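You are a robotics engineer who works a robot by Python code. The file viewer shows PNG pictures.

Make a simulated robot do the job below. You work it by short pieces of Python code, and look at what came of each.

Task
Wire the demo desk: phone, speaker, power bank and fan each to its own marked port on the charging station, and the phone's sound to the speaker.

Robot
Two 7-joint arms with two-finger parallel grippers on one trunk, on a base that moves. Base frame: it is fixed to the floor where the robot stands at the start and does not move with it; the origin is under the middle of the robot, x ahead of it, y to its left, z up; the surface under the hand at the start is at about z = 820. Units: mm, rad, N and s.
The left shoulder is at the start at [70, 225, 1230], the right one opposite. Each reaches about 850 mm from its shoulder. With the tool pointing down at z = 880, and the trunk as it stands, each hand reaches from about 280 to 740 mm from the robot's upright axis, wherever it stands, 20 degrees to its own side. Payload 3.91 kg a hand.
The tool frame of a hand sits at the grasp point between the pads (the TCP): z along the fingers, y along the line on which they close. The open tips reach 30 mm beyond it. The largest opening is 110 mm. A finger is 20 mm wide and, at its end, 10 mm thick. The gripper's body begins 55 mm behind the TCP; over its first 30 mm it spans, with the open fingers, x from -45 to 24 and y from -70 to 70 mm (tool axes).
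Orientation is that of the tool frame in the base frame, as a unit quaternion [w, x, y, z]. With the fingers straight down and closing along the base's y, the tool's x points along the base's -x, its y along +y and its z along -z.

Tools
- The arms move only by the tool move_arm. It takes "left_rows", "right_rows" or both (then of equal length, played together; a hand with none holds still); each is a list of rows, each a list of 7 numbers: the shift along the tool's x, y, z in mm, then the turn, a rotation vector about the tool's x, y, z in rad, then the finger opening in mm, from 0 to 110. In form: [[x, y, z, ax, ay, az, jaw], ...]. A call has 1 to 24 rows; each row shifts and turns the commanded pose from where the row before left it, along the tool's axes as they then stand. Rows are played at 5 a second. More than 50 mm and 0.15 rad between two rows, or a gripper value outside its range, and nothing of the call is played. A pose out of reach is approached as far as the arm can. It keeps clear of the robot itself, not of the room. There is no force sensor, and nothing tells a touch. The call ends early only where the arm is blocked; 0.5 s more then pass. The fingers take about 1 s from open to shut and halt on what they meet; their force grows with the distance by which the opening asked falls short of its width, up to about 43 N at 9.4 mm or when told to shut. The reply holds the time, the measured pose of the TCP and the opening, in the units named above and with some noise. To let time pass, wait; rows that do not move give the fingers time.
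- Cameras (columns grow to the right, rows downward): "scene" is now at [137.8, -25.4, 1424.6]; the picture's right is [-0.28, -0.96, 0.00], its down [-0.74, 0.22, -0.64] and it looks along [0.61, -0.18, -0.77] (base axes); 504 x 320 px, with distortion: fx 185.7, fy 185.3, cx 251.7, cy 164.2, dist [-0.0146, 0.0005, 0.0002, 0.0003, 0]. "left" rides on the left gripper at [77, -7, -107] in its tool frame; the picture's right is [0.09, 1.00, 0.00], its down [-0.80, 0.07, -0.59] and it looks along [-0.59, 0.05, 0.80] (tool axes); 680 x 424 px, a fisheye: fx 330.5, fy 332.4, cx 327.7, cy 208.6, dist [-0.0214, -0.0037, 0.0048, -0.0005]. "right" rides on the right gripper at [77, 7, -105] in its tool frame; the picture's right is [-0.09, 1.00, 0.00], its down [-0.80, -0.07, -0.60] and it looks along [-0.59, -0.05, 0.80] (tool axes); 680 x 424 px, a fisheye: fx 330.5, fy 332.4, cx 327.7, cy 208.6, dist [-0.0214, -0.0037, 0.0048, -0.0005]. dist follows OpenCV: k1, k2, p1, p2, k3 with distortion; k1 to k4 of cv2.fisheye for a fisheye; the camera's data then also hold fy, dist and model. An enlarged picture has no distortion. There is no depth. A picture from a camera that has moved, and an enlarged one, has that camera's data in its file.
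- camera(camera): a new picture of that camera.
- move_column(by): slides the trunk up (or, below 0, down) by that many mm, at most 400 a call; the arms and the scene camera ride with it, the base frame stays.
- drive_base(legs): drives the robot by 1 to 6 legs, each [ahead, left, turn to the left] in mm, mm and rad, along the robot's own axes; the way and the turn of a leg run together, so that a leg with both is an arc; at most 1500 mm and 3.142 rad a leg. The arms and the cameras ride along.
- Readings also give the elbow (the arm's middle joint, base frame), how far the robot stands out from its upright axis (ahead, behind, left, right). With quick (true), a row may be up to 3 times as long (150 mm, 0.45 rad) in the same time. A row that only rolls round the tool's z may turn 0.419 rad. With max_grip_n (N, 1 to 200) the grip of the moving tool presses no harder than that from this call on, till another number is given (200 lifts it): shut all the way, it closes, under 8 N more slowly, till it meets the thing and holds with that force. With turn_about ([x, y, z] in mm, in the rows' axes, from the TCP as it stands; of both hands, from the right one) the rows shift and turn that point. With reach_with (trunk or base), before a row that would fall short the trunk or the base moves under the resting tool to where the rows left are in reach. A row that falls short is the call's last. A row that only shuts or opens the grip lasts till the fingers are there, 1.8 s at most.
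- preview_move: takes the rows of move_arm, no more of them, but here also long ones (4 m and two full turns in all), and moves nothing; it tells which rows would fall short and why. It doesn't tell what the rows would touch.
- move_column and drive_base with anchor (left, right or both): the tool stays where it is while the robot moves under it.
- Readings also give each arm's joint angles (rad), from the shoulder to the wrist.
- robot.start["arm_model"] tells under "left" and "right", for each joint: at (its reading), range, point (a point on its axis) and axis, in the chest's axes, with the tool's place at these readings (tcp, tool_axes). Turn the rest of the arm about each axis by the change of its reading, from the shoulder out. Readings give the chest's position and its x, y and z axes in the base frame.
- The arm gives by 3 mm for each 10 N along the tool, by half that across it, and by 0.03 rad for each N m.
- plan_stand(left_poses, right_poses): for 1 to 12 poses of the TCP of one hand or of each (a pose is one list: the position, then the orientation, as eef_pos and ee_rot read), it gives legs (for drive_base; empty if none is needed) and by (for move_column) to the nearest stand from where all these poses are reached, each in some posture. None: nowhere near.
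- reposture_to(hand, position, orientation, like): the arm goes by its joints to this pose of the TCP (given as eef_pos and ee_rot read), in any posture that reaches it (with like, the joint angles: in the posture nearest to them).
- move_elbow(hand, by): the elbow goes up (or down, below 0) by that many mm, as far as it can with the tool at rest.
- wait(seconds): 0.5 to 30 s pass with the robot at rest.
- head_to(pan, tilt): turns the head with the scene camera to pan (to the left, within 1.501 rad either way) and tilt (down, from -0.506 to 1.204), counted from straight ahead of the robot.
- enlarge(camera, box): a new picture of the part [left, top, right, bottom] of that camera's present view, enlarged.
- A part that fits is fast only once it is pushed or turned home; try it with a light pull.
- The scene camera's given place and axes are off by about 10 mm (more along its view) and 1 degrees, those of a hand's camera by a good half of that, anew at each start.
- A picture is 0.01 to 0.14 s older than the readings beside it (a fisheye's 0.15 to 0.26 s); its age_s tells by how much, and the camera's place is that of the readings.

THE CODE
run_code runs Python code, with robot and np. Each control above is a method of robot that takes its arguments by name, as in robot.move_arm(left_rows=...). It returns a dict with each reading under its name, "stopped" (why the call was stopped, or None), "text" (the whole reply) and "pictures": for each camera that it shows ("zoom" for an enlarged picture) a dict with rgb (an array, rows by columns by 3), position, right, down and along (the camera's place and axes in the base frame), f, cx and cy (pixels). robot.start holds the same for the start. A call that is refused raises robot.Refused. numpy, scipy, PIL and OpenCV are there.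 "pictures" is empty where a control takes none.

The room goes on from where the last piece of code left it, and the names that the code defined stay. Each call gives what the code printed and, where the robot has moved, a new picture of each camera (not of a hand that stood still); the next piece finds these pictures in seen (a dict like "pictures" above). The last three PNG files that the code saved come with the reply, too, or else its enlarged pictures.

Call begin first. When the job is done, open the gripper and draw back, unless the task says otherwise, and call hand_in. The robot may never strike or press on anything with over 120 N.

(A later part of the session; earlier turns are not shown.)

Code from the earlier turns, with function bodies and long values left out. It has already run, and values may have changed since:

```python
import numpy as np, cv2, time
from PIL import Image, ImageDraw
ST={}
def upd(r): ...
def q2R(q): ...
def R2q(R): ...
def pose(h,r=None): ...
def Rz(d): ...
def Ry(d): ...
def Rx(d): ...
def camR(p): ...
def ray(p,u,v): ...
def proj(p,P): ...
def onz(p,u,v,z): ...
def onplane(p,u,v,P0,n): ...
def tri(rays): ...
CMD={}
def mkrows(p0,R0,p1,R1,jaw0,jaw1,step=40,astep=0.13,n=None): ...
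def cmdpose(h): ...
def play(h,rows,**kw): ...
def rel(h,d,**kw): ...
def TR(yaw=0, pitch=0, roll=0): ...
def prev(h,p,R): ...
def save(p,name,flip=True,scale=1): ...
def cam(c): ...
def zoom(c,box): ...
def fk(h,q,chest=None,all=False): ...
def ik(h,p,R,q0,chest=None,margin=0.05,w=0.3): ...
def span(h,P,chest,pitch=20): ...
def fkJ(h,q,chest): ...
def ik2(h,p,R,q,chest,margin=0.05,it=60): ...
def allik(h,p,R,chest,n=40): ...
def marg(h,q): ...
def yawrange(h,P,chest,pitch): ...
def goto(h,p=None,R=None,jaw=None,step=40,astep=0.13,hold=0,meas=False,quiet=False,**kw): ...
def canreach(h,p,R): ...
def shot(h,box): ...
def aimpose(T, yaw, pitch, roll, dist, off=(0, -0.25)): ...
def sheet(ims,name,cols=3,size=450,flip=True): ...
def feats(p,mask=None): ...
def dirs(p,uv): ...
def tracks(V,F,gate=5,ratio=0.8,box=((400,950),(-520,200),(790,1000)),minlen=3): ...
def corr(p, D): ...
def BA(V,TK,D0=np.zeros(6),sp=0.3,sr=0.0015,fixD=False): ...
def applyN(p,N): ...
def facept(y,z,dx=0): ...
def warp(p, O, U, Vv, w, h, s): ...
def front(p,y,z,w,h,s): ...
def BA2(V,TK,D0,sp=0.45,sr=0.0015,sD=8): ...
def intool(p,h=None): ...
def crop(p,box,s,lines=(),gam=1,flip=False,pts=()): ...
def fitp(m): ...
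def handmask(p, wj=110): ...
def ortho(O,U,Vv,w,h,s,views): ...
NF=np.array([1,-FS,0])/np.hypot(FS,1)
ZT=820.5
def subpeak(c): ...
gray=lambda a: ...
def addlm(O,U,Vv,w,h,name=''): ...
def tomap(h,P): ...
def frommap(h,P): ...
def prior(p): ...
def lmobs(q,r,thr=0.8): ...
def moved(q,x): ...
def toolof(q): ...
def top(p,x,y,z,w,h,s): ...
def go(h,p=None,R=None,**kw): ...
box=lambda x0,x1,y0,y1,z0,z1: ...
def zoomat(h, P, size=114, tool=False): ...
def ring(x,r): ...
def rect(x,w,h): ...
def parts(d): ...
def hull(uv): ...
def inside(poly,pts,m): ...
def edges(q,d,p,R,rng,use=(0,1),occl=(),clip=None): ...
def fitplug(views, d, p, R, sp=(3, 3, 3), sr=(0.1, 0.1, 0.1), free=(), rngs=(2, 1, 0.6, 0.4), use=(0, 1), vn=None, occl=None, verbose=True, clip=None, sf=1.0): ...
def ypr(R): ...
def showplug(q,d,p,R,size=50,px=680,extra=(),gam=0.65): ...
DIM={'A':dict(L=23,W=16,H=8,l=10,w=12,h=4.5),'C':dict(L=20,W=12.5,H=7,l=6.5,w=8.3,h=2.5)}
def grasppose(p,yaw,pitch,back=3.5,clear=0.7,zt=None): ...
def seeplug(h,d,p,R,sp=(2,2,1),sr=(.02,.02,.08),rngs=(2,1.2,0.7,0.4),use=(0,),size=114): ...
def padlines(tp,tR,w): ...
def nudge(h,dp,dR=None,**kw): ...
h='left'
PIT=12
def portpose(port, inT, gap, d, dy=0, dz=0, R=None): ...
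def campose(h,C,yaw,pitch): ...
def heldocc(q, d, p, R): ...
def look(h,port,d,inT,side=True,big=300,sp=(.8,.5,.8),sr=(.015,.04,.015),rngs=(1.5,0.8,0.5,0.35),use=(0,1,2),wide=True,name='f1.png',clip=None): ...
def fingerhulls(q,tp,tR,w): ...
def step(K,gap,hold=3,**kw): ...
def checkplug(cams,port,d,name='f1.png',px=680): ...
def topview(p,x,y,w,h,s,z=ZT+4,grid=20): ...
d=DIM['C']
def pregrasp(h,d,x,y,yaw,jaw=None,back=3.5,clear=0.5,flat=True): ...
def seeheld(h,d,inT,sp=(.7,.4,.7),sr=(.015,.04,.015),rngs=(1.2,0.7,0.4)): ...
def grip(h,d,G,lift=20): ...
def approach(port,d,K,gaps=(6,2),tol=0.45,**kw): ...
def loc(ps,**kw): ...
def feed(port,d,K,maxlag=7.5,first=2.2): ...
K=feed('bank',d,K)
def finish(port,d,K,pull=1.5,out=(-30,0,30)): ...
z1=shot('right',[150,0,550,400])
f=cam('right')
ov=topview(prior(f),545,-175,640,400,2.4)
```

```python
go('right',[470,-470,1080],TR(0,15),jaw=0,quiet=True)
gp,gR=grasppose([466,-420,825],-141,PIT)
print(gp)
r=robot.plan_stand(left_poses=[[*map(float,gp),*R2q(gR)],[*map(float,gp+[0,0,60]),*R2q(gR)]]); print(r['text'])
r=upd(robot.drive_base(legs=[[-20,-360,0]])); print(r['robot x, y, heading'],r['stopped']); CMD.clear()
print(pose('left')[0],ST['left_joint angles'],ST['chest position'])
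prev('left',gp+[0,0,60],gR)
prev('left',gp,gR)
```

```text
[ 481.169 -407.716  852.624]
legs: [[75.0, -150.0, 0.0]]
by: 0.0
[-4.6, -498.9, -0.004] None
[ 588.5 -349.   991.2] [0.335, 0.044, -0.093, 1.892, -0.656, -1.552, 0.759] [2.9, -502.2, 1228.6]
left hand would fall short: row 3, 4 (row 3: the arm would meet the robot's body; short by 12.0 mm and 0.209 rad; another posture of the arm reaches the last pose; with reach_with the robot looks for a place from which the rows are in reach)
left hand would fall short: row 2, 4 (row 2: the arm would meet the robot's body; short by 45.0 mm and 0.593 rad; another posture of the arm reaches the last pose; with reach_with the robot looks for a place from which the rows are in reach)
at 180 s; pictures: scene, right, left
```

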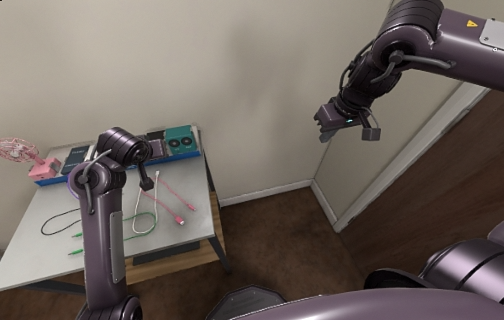

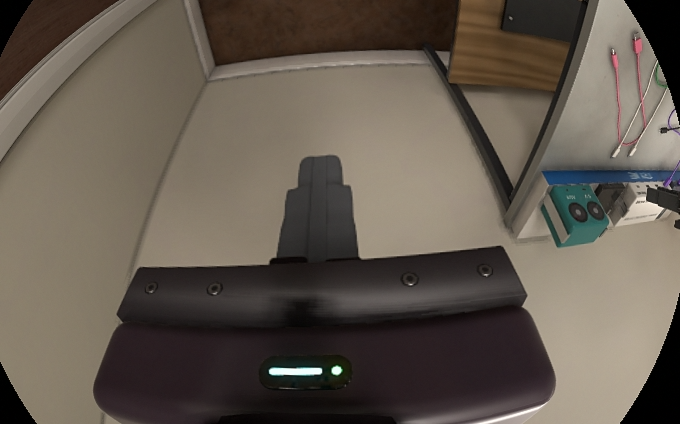

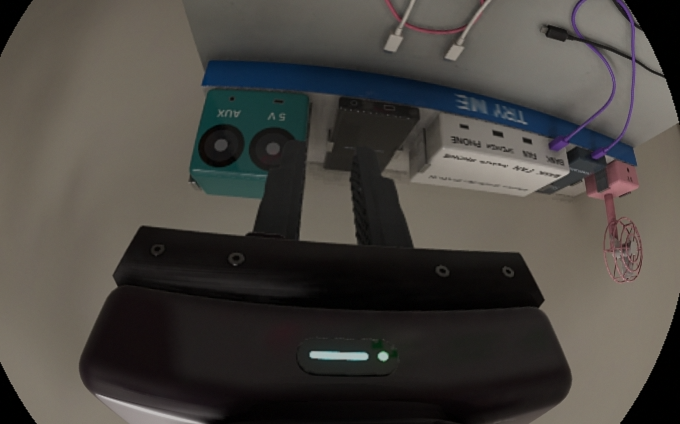

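```python
go('left',[600,-350,1060],TR(0,65),quiet=True)
r=upd(robot.move_elbow(hand='left',by=260)); print(r['left_joint angles'],r['left_elbow']); CMD.pop('left',None)
go('left',[540,-370,1010],TR(-30,20)); print(ST['left_joint angles'],ST['left_elbow'])
prev('left',gp+[0,0,60],gR)
prev('left',gp,gR)
```

```text
[1.869, 0.836, -2.028, 2.056, -0.658, -0.953, 2.454] [277.1, -65.1, 1284.9]
left at [ 539.1 -370.3 1007.9] err [-0.9 -0.3 -2.1] rot err [-0.09 -0.03 -0.29] w 22.7 t 186.6
[1.944, 0.717, -1.958, 1.831, -1.068, 0.038, 2.169] [295.0, -93.3, 1310.9]
every row is in reach
every row is in reach
at 187 s; pictures: scene, left
```

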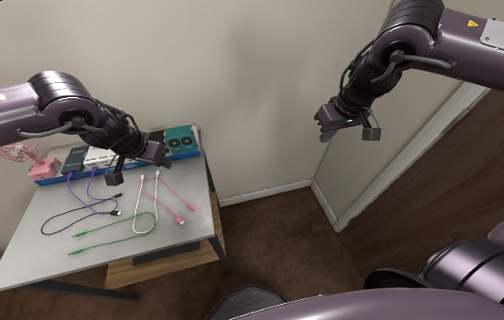

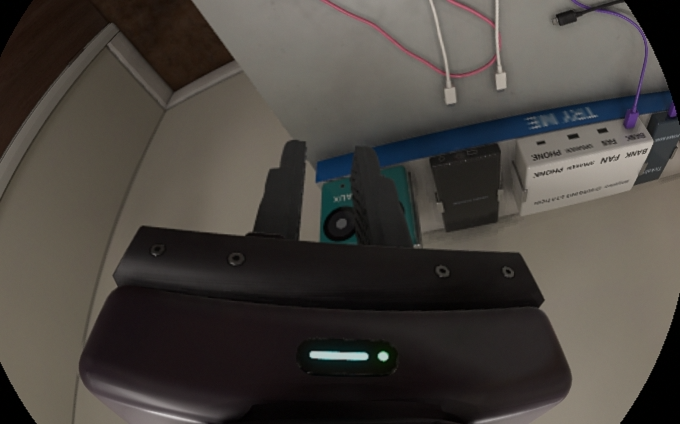

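```python
Pb=[475,-413,825]
go(h,[480,-415,900],TR(-55,12),jaw=50,hold=2); B1=prior(zoomat(h,Pb))
go(h,[480,-412,900],TR(-100,12),hold=2); B2=prior(zoomat(h,Pb))
go(h,gp+[0,0,40],gR,hold=2); B3=prior(zoomat(h,Pb))
Image.fromarray(np.hstack([topview(b,475,-413,60,60,9,z=ZT+4.5,grid=10) for b in (B1,B2,B3)])).save('f1.png')
```

```text
left at [ 481.2 -414.9  900.2] err [1.2 0.1 0.2] rot err [-0.12  0.14 -0.26] w 49.7 t 188.1
left at [ 479.7 -411.9  899.3] err [-0.3  0.1 -0.7] rot err [-0.03  0.4  -0.24] w 49.7 t 190.0
left at [ 481.  -406.9  894. ] err [-0.169  0.816  1.376] rot err [ 0.16 -0.27 -0.38] w 49.7 t 191.8
at 192 s; pictures: scene, left, f1.png
```

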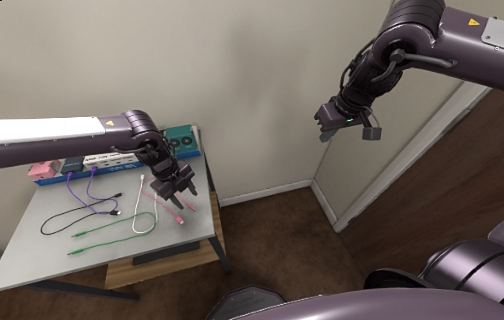

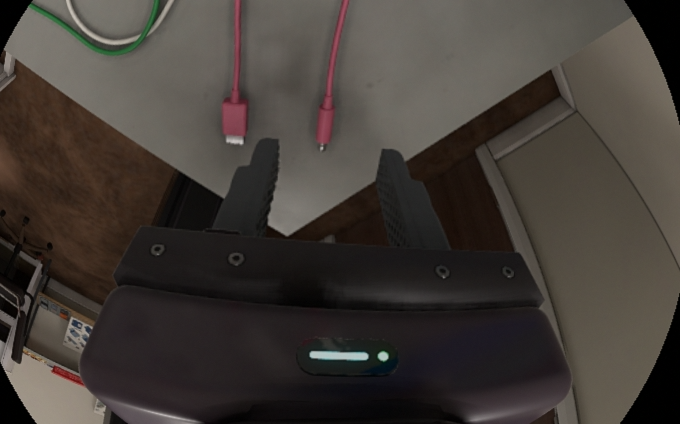

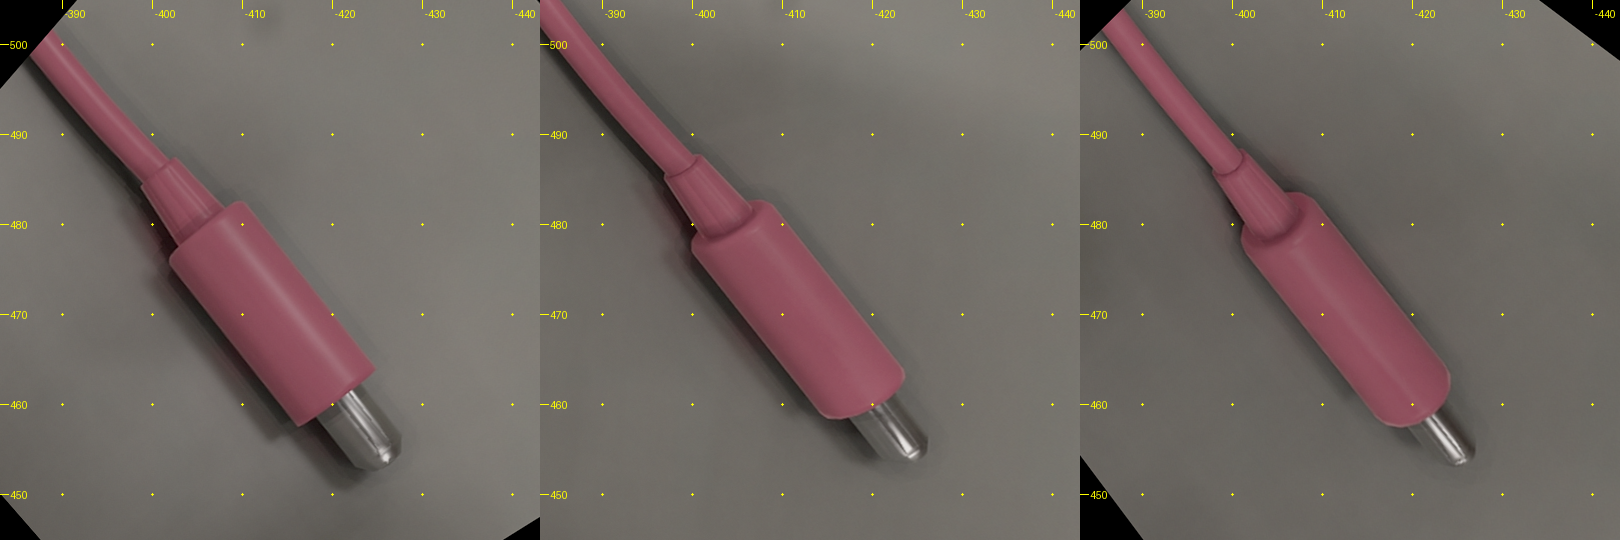

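```python
dB=dict(round=True,L=24,W=9,H=9,r=0.3,l=9.5,w=5.5,h=5.5,c=0.8,cl=1.5,rl=8.4,r0=3.0,r1=2.2)
VB=[B1,B2,B3]
dB,pB,RB,N=fitplug(VB,dB,[461.5,-420,825],Rz(-142),sp=(2,2,.7),sr=(1e-3,.02,.1),use=(0,2),free=('L','W'),vn=[1,1,1],rngs=(2,1.2,0.7,0.4))
VB=[dict(v,position=v['position']-n) for v,n in zip(VB,N)]
dB,pB,RB,N=fitplug(VB,dB,pB,RB,sp=(1,1,.5),sr=(1e-3,.02,.1),use=(0,1,2),free=('L','W','l','w','r0','r1','rl'),vn=[.3]*3,rngs=(0.8,0.5,0.35))
Image.fromarray(np.hstack([showplug(VB[i],dB,pB+N[i],RB,px=540) for i in range(3)])).save('f1.png')
```

```text
fit [ 461.37 -419.59  825.1 ] ypr [-141.5   -0.2    0. ] moved [-0.15 -0.4   0.1 ] sd [0.62 0.59 0.6 ] [0.1 0.3 0.1] n [143, 135, 134] {'L': np.float64(23.81), 'W': np.float64(9.58)} [[-0.54, -0.91, -0.33], [0.02, 0.88, -0.01], [0.49, 0.13, 0.55]]
fit [ 461.38 -419.6   825.07] ypr [-141.5   -0.1    0. ] moved [-0.    0.01 -0.03] sd [0.23 0.21 0.36] [0.1 0.2 0.1] n [178, 157, 143] {'L': np.float64(23.73), 'W': np.float64(9.58), 'l': np.float64(8.73), 'w': np.float64(5.42), 'r0': np.float64(3.03), 'r1': np.float64(2.26), 'rl': np.float64(8.4)} [[-0.0, -0.07, -0.11], [-0.01, 0.03, 0.05], [0.01, 0.04, 0.06]]
at 192 s; pictures: f1.png
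```

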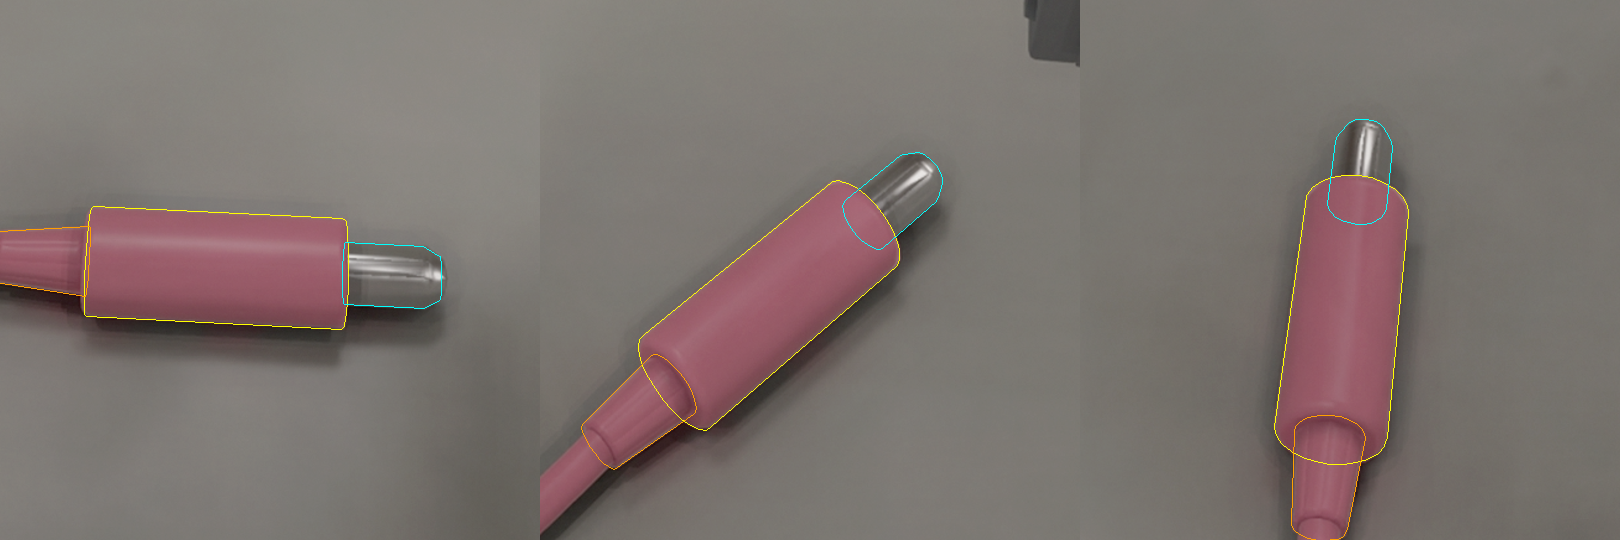

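```python
DIM['B']=dict(round=True,L=23.8,W=9.6,H=9.6,r=0.3,l=9,w=5.5,h=5.5,c=1.0,cl=1.7,rl=8.4,r0=3.0,r1=2.25); d=DIM['B']
PIT=20
G=pregrasp(h,d,461.9,-419.5,-141.5,back=4,clear=-0.2)
```

```text
fit [ 461.75 -419.5   825.43] ypr [-141.5   -0.2    0. ] moved [ 0.12 -0.09 -0.37] sd [0.31 0.03 0.38] [0.1 0.7 0.1] n [134] {} 
left at [ 480.4 -406.4  866.2] err [ 0.128 -1.622  0.164] rot err [-0.07  0.07 -0.44] w 23.0 t 192.8
fit [ 461.13 -419.97  825.09] ypr [-141.4   -0.6    0. ] moved [ 0.78 -0.02 -0.33] sd [0.39 0.04 0.32] [0.1 0.5 0.1] n [117] {} 
left at [ 478.9 -404.3  855.8] err [-1.866  0.327 -0.365] rot err [-0.04  0.28 -0.28] w 23.0 t 193.5
fit [ 461.96 -419.53  825.67] ypr [-141.6   -0.4   -0. ] moved [-0.93  0.17  0.57] sd [0.4  0.04 0.29] [0.1 0.5 0.1] n [114] {} 
to go [ 0.62 -1.48 -3.6 ] [ 0.  -0.2 -0.2]
at 194 s; pictures: scene, left, f1.png
```

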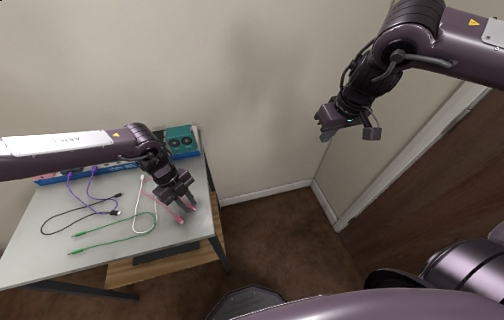

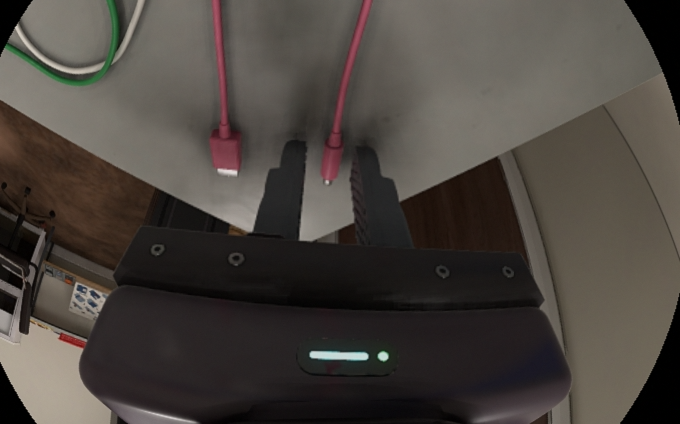

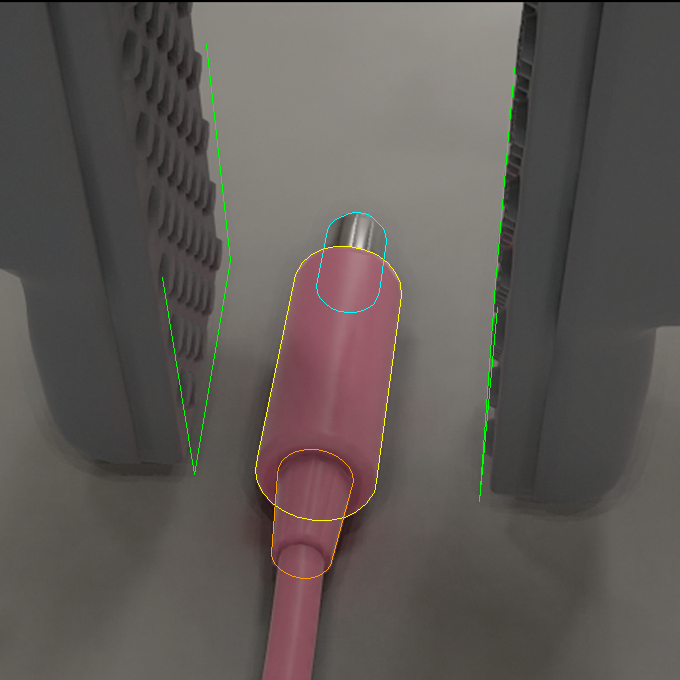

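```python
inT=grip(h,d,G)
```

```text
left at [ 481.6 -406.2  851.6] err [ 0.212 -0.091 -0.962] rot err [-0.04  0.28 -0.28] w 23.0 t 194.2
fit [ 461.38 -420.33  825.43] ypr [-141.6   -0.6   -0. ] moved [ 0.95  0.28 -0.23] sd [0.4  0.04 0.28] [0.1 0.5 0.1] n [113] {} 
to go [-0.02  1.2   0.16]
left at [ 481.2 -404.4  851.5] err [-0.168  0.507 -1.224] rot err [-0.04  0.28 -0.28] w 23.0 t 195.1
fit [ 461.24 -420.19  825.  ] ypr [-141.6   -0.6   -0. ] moved [ 0.03 -0.21 -0.44] sd [0.4  0.04 0.28] [0.1 0.4 0.1] n [116] {} 
in tool [-13.509   0.15   33.3  ]
left at [ 480.7 -404.5  851.5] err [-0.668  0.407 -1.224] rot err [-0.04  0.28 -0.28] w 7.7 t 196.4
left at [ 481.2 -405.9  871.9] err [-0.168 -0.993 -0.824] rot err [ 0.06  0.32 -0.3 ] w 7.7 t 197.3
held [-13.55   0.16  33.44] ypr rel [ 0.3 -1.   0. ]
at 197 s; pictures: scene, left, f1.png
```

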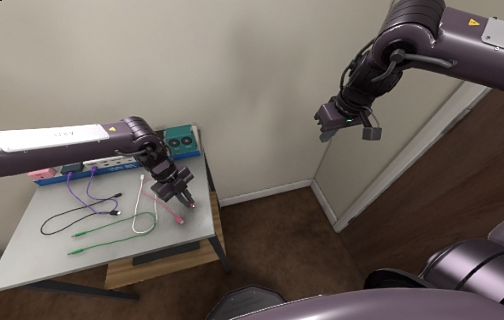

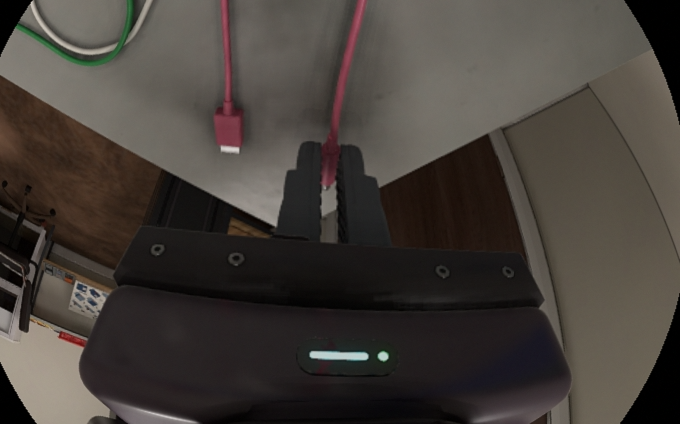

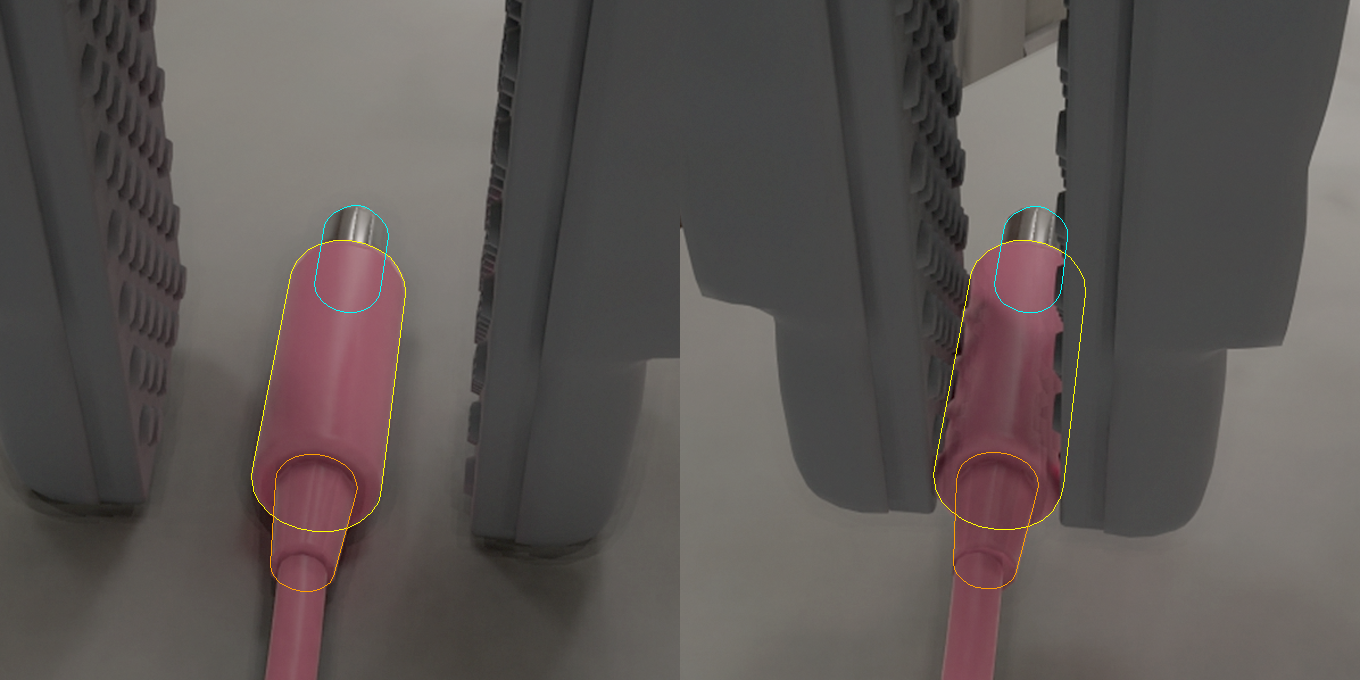

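```python
go('right',[560,-660,1020],TR(80,35),jaw=110,quiet=True)
go(h,[520,-425,890],TR(-125,PIT),step=25,astep=0.1,quiet=True)
go(h,[590,-410,940],TR(-85,PIT),step=25,astep=0.1,quiet=True)
go(h,[650,-360,990],TR(-45,PIT),step=25,astep=0.1,hold=2)
z=zoomat('right',[600,-290,850],size=220); save(z,'f1.png')
```

```text
left at [ 652.3 -359.7  988.5] err [ 2.3  0.3 -1.5] rot err [ 0.2  -0.05 -0.24] w 7.7 t 205.9
at 206 s; pictures: scene, right, left, f1.png
```

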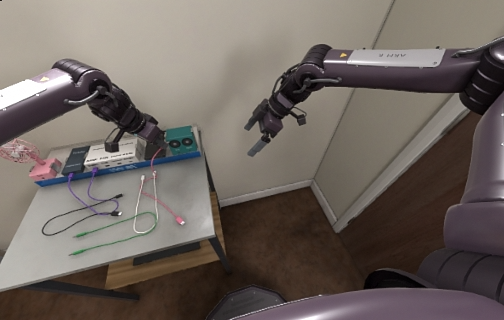

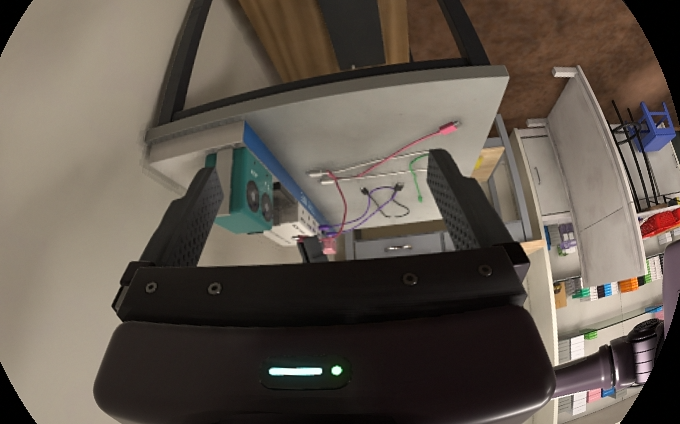

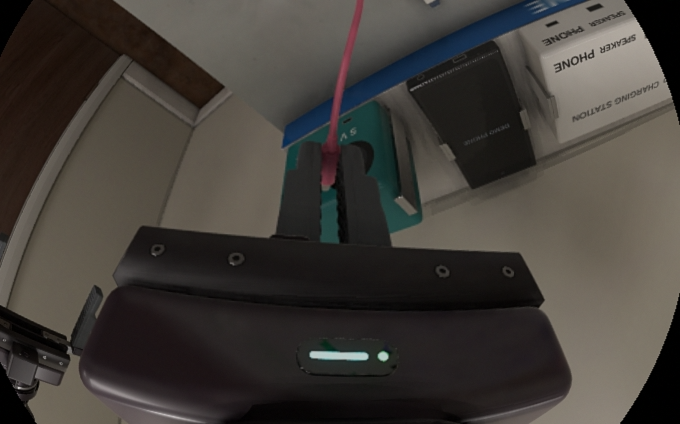

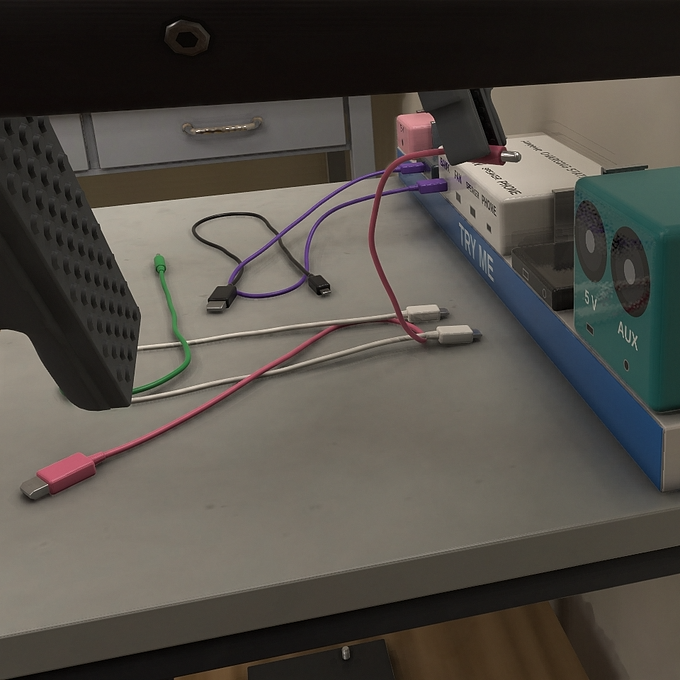

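```python
go(h,[700,-320,1020],TR(-20,PIT),step=15,astep=0.1,hold=2); za=zoomat('right',[630,-290,870],size=220)
go(h,[730,-290,1050],TR(-10,PIT+10),step=12,astep=0.1,hold=3); zb=zoomat('right',[630,-290,870],size=220)
sheet([za,zb],'f1.png',cols=2,size=680)
```

```text
left at [ 700.9 -321.1 1017.8] err [ 0.9 -1.1 -2.2] rot err [ 0.32  0.18 -0.18] w 7.7 t 208.1
left at [ 729.7 -290.1 1048.6] err [-0.3 -0.1 -1.4] rot err [-0.2   0.24 -0.27] w 7.7 t 210.2
at 211 s; pictures: scene, left, f1.png
```

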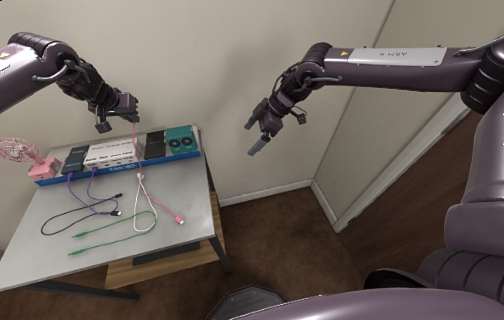

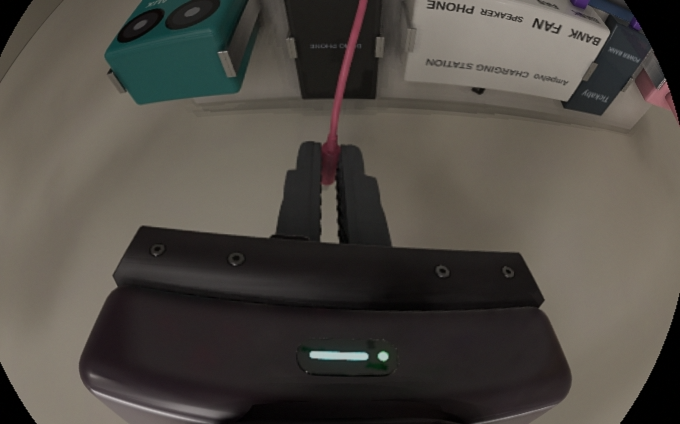

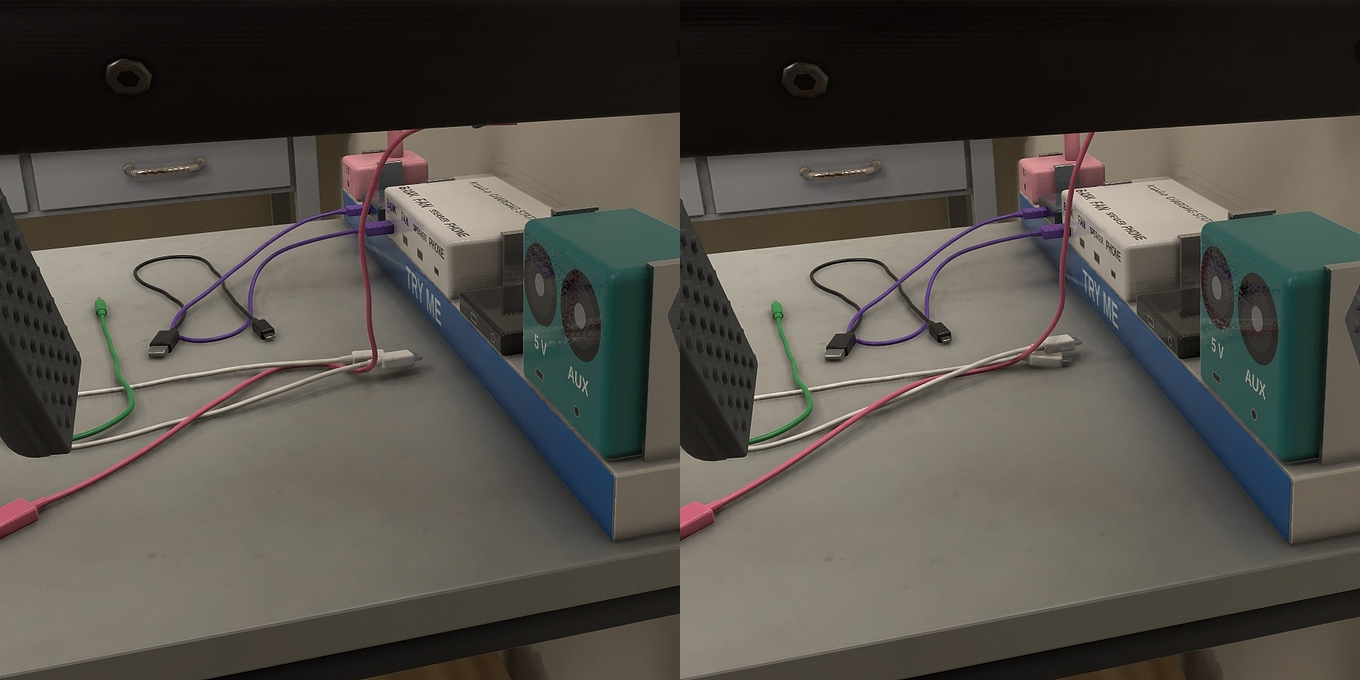

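```python
go(h,[750,-310,1075],TR(-10,PIT+20),step=10,astep=0.1,hold=3); za=zoomat('right',[650,-280,860],size=130)
zb=zoom('scene',[105,135,185,205])
sheet([za],'f1.png',cols=1,size=680); save(zb,'f2.png',flip=False,scale=1.5)
```

```text
left at [ 749.1 -310.9 1073.5] err [-0.9 -0.9 -1.5] rot err [-0.15  0.45 -0.21] w 7.7 t 213.1
at 213 s; pictures: scene, left, f1.png, f2.png
```

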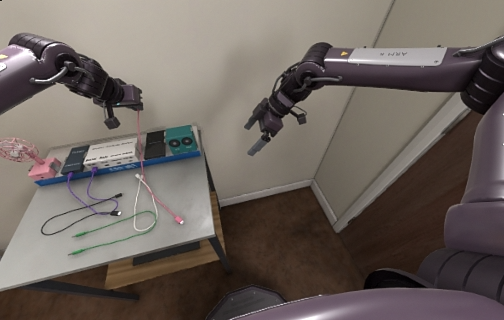

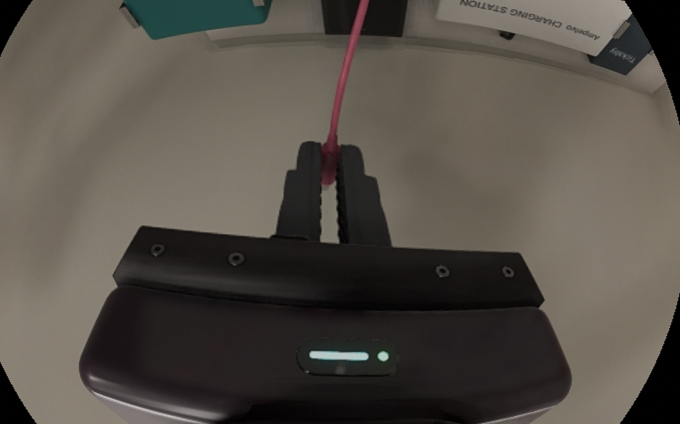

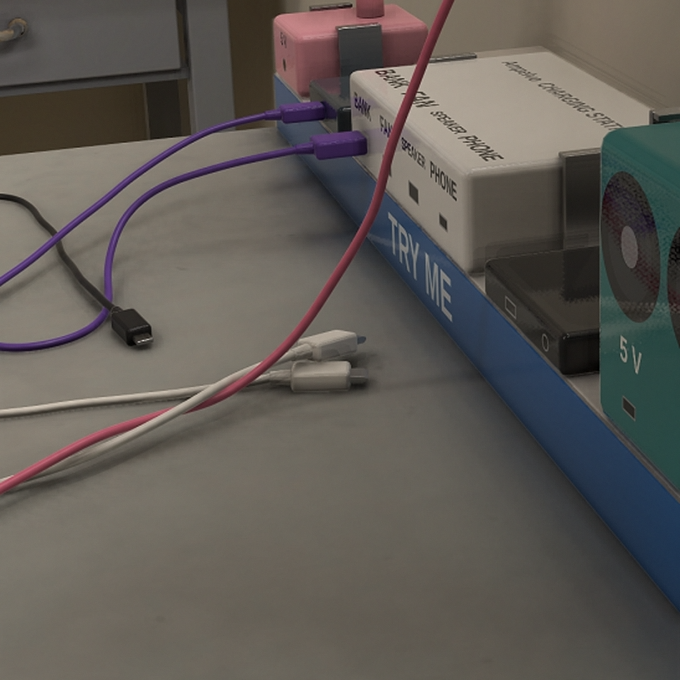

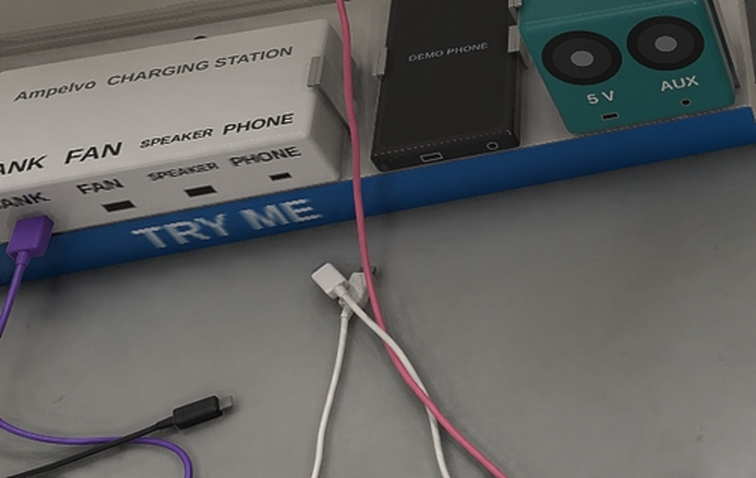

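```python
go(h,[750,-210,1070],TR(10,PIT+20),step=15,astep=0.1,hold=3); za=zoomat('right',[650,-260,860],size=130); zb=zoom('scene',[105,150,185,220])
go(h,[735,-130,1070],TR(30,PIT+20),step=15,astep=0.1,hold=3); zc=zoomat('right',[650,-260,860],size=130); zd=zoom('scene',[105,150,185,220])
sheet([za,zc],'f1.png',cols=2,size=680); Image.fromarray(np.hstack([zb['rgb'],zd['rgb']])).resize((1512,480),Image.LANCZOS).save('f2.png')
```

```text
left at [ 752.2 -209.8 1067.6] err [ 2.2  0.2 -2.4] rot err [-0.04  0.33 -0.23] w 7.7 t 215.2
left at [ 738.1 -129.6 1068.2] err [ 3.1  0.4 -1.8] rot err [ 0.02  0.36 -0.5 ] w 7.7 t 217.1
at 217 s; pictures: scene, left, f1.png, f2.png
```

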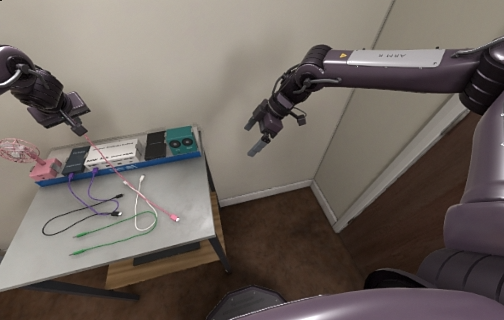

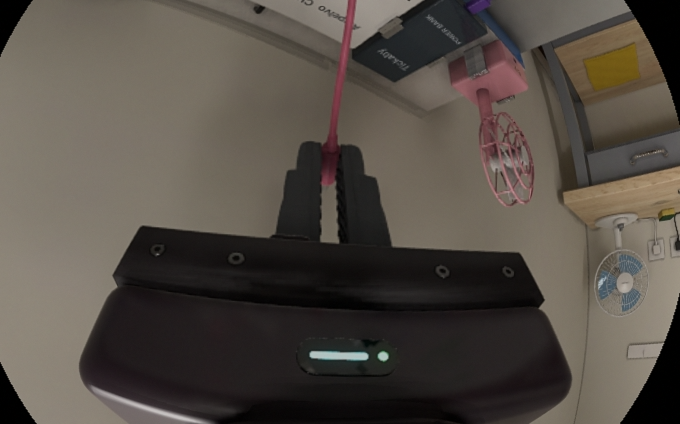

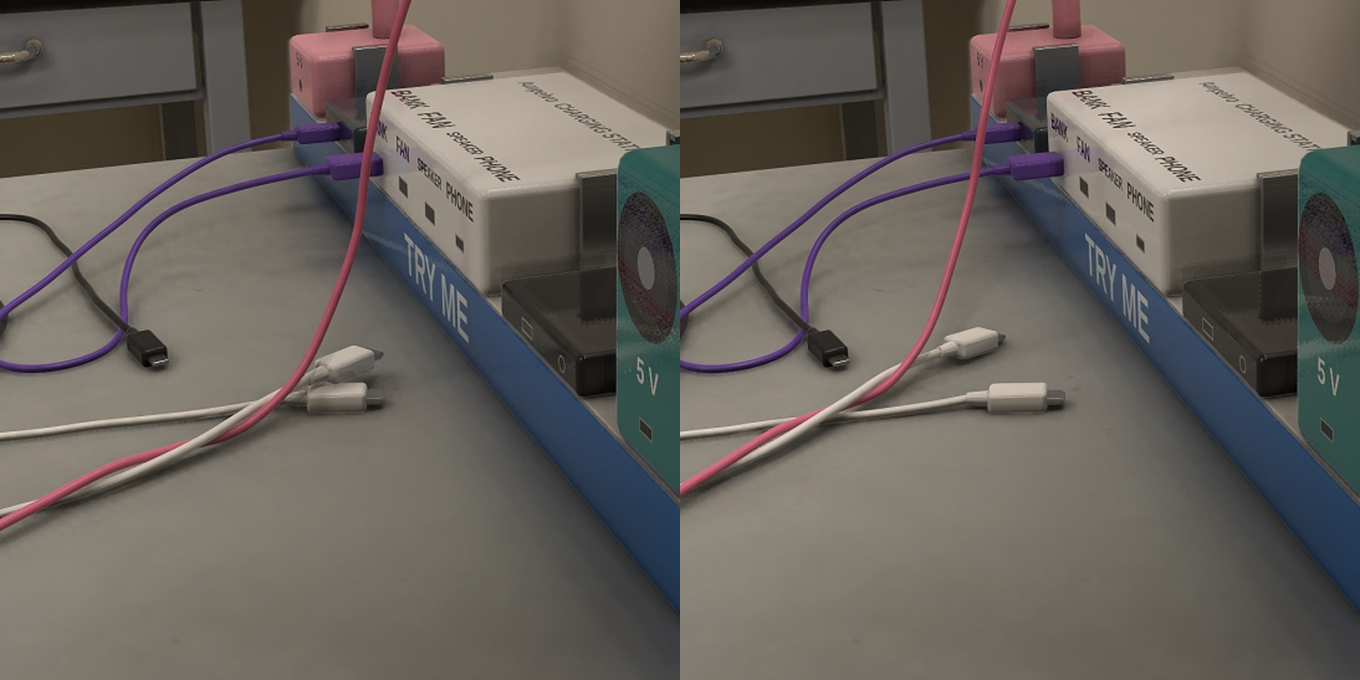

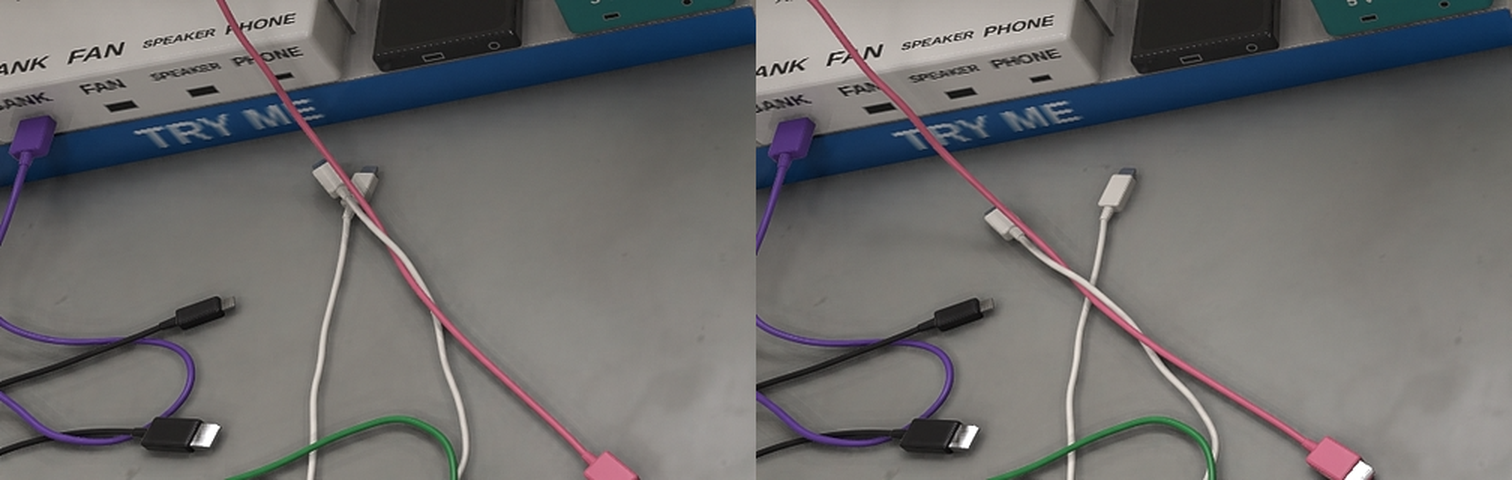

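```python
def watch(): return zoomat('right',[600,-280,880],size=170),zoom('scene',[95,150,195,250])
go(h,[690,-230,1120],TR(0,PIT+25),step=20,astep=0.1,hold=1,quiet=True)
go(h,[610,-300,1170],TR(-10,PIT+30),step=20,astep=0.1,hold=3); za,zb=watch()
Image.fromarray(np.hstack([za['rgb'][::-1,::-1],cv2.resize(zb['rgb'],(1071,680),interpolation=cv2.INTER_CUBIC)])).save('f1.png')
```

```text
left at [ 613.5 -298.3 1168.6] err [ 3.5  1.7 -1.4] rot err [-0.07  0.12 -0.42] w 7.7 t 221.3
at 221 s; pictures: scene, left, f1.png
```

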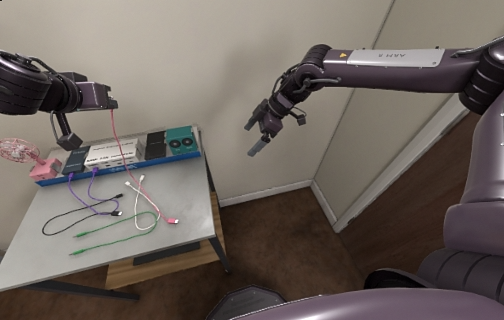

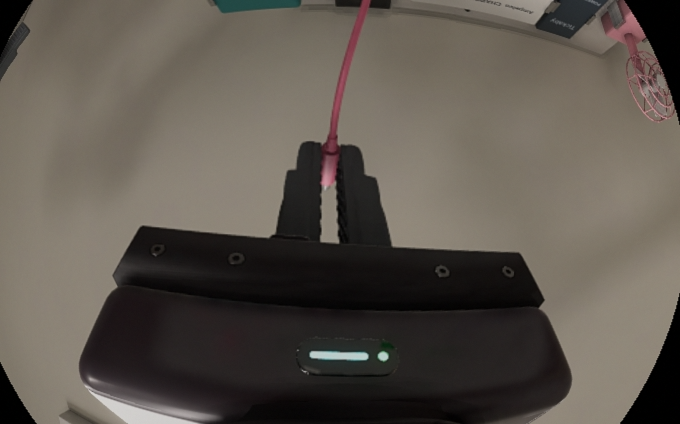

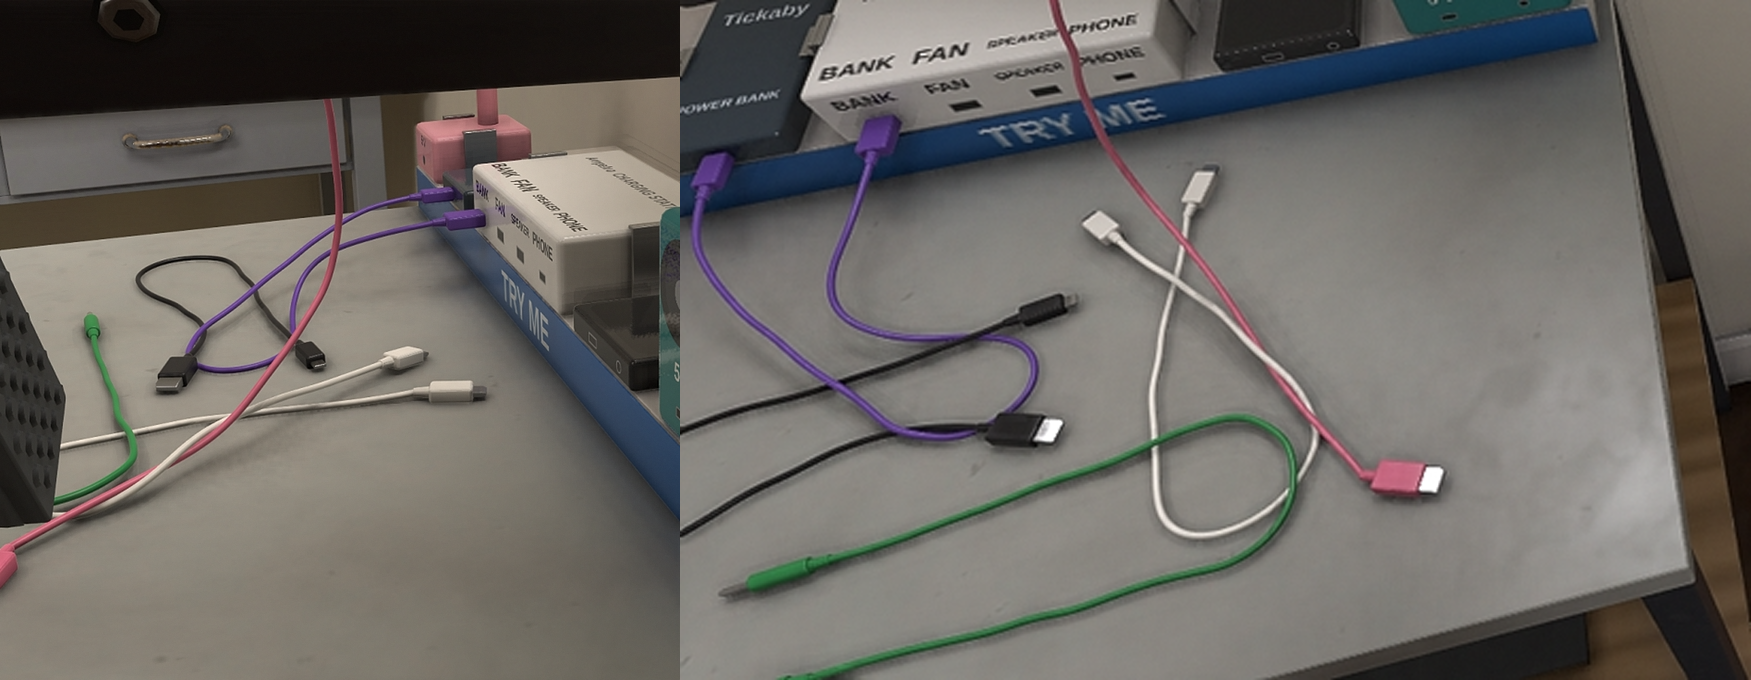

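```python
def show2(name='f1.png'):
    za,zb=watch(); Image.fromarray(np.hstack([za['rgb'][::-1,::-1],cv2.resize(zb['rgb'],(1071,680),interpolation=cv2.INTER_CUBIC)])).save(name)
def watch(): return zoomat('right',[560,-290,880],size=170),zoom('scene',[95,150,195,250])
go('right',[500,-660,1020],TR(85,35),quiet=True)
go(h,[600,-310,1260],TR(-10,PIT+45),step=12,astep=0.1,hold=3); show2('f1.png')
go(h,[590,-310,1310],TR(-10,PIT+55),step=10,astep=0.1,hold=3); show2('f2.png')
```

```text
left at [ 599.8 -310.  1257.6] err [-0.2  0.  -2.4] rot err [-0.05  0.43 -0.53] w 7.7 t 224.7
left at [ 590.8 -308.8 1307.3] err [ 0.8  1.2 -2.7] rot err [-0.05  0.18 -0.47] w 7.7 t 226.7
at 227 s; pictures: scene, right, left, f1.png, f2.png
```

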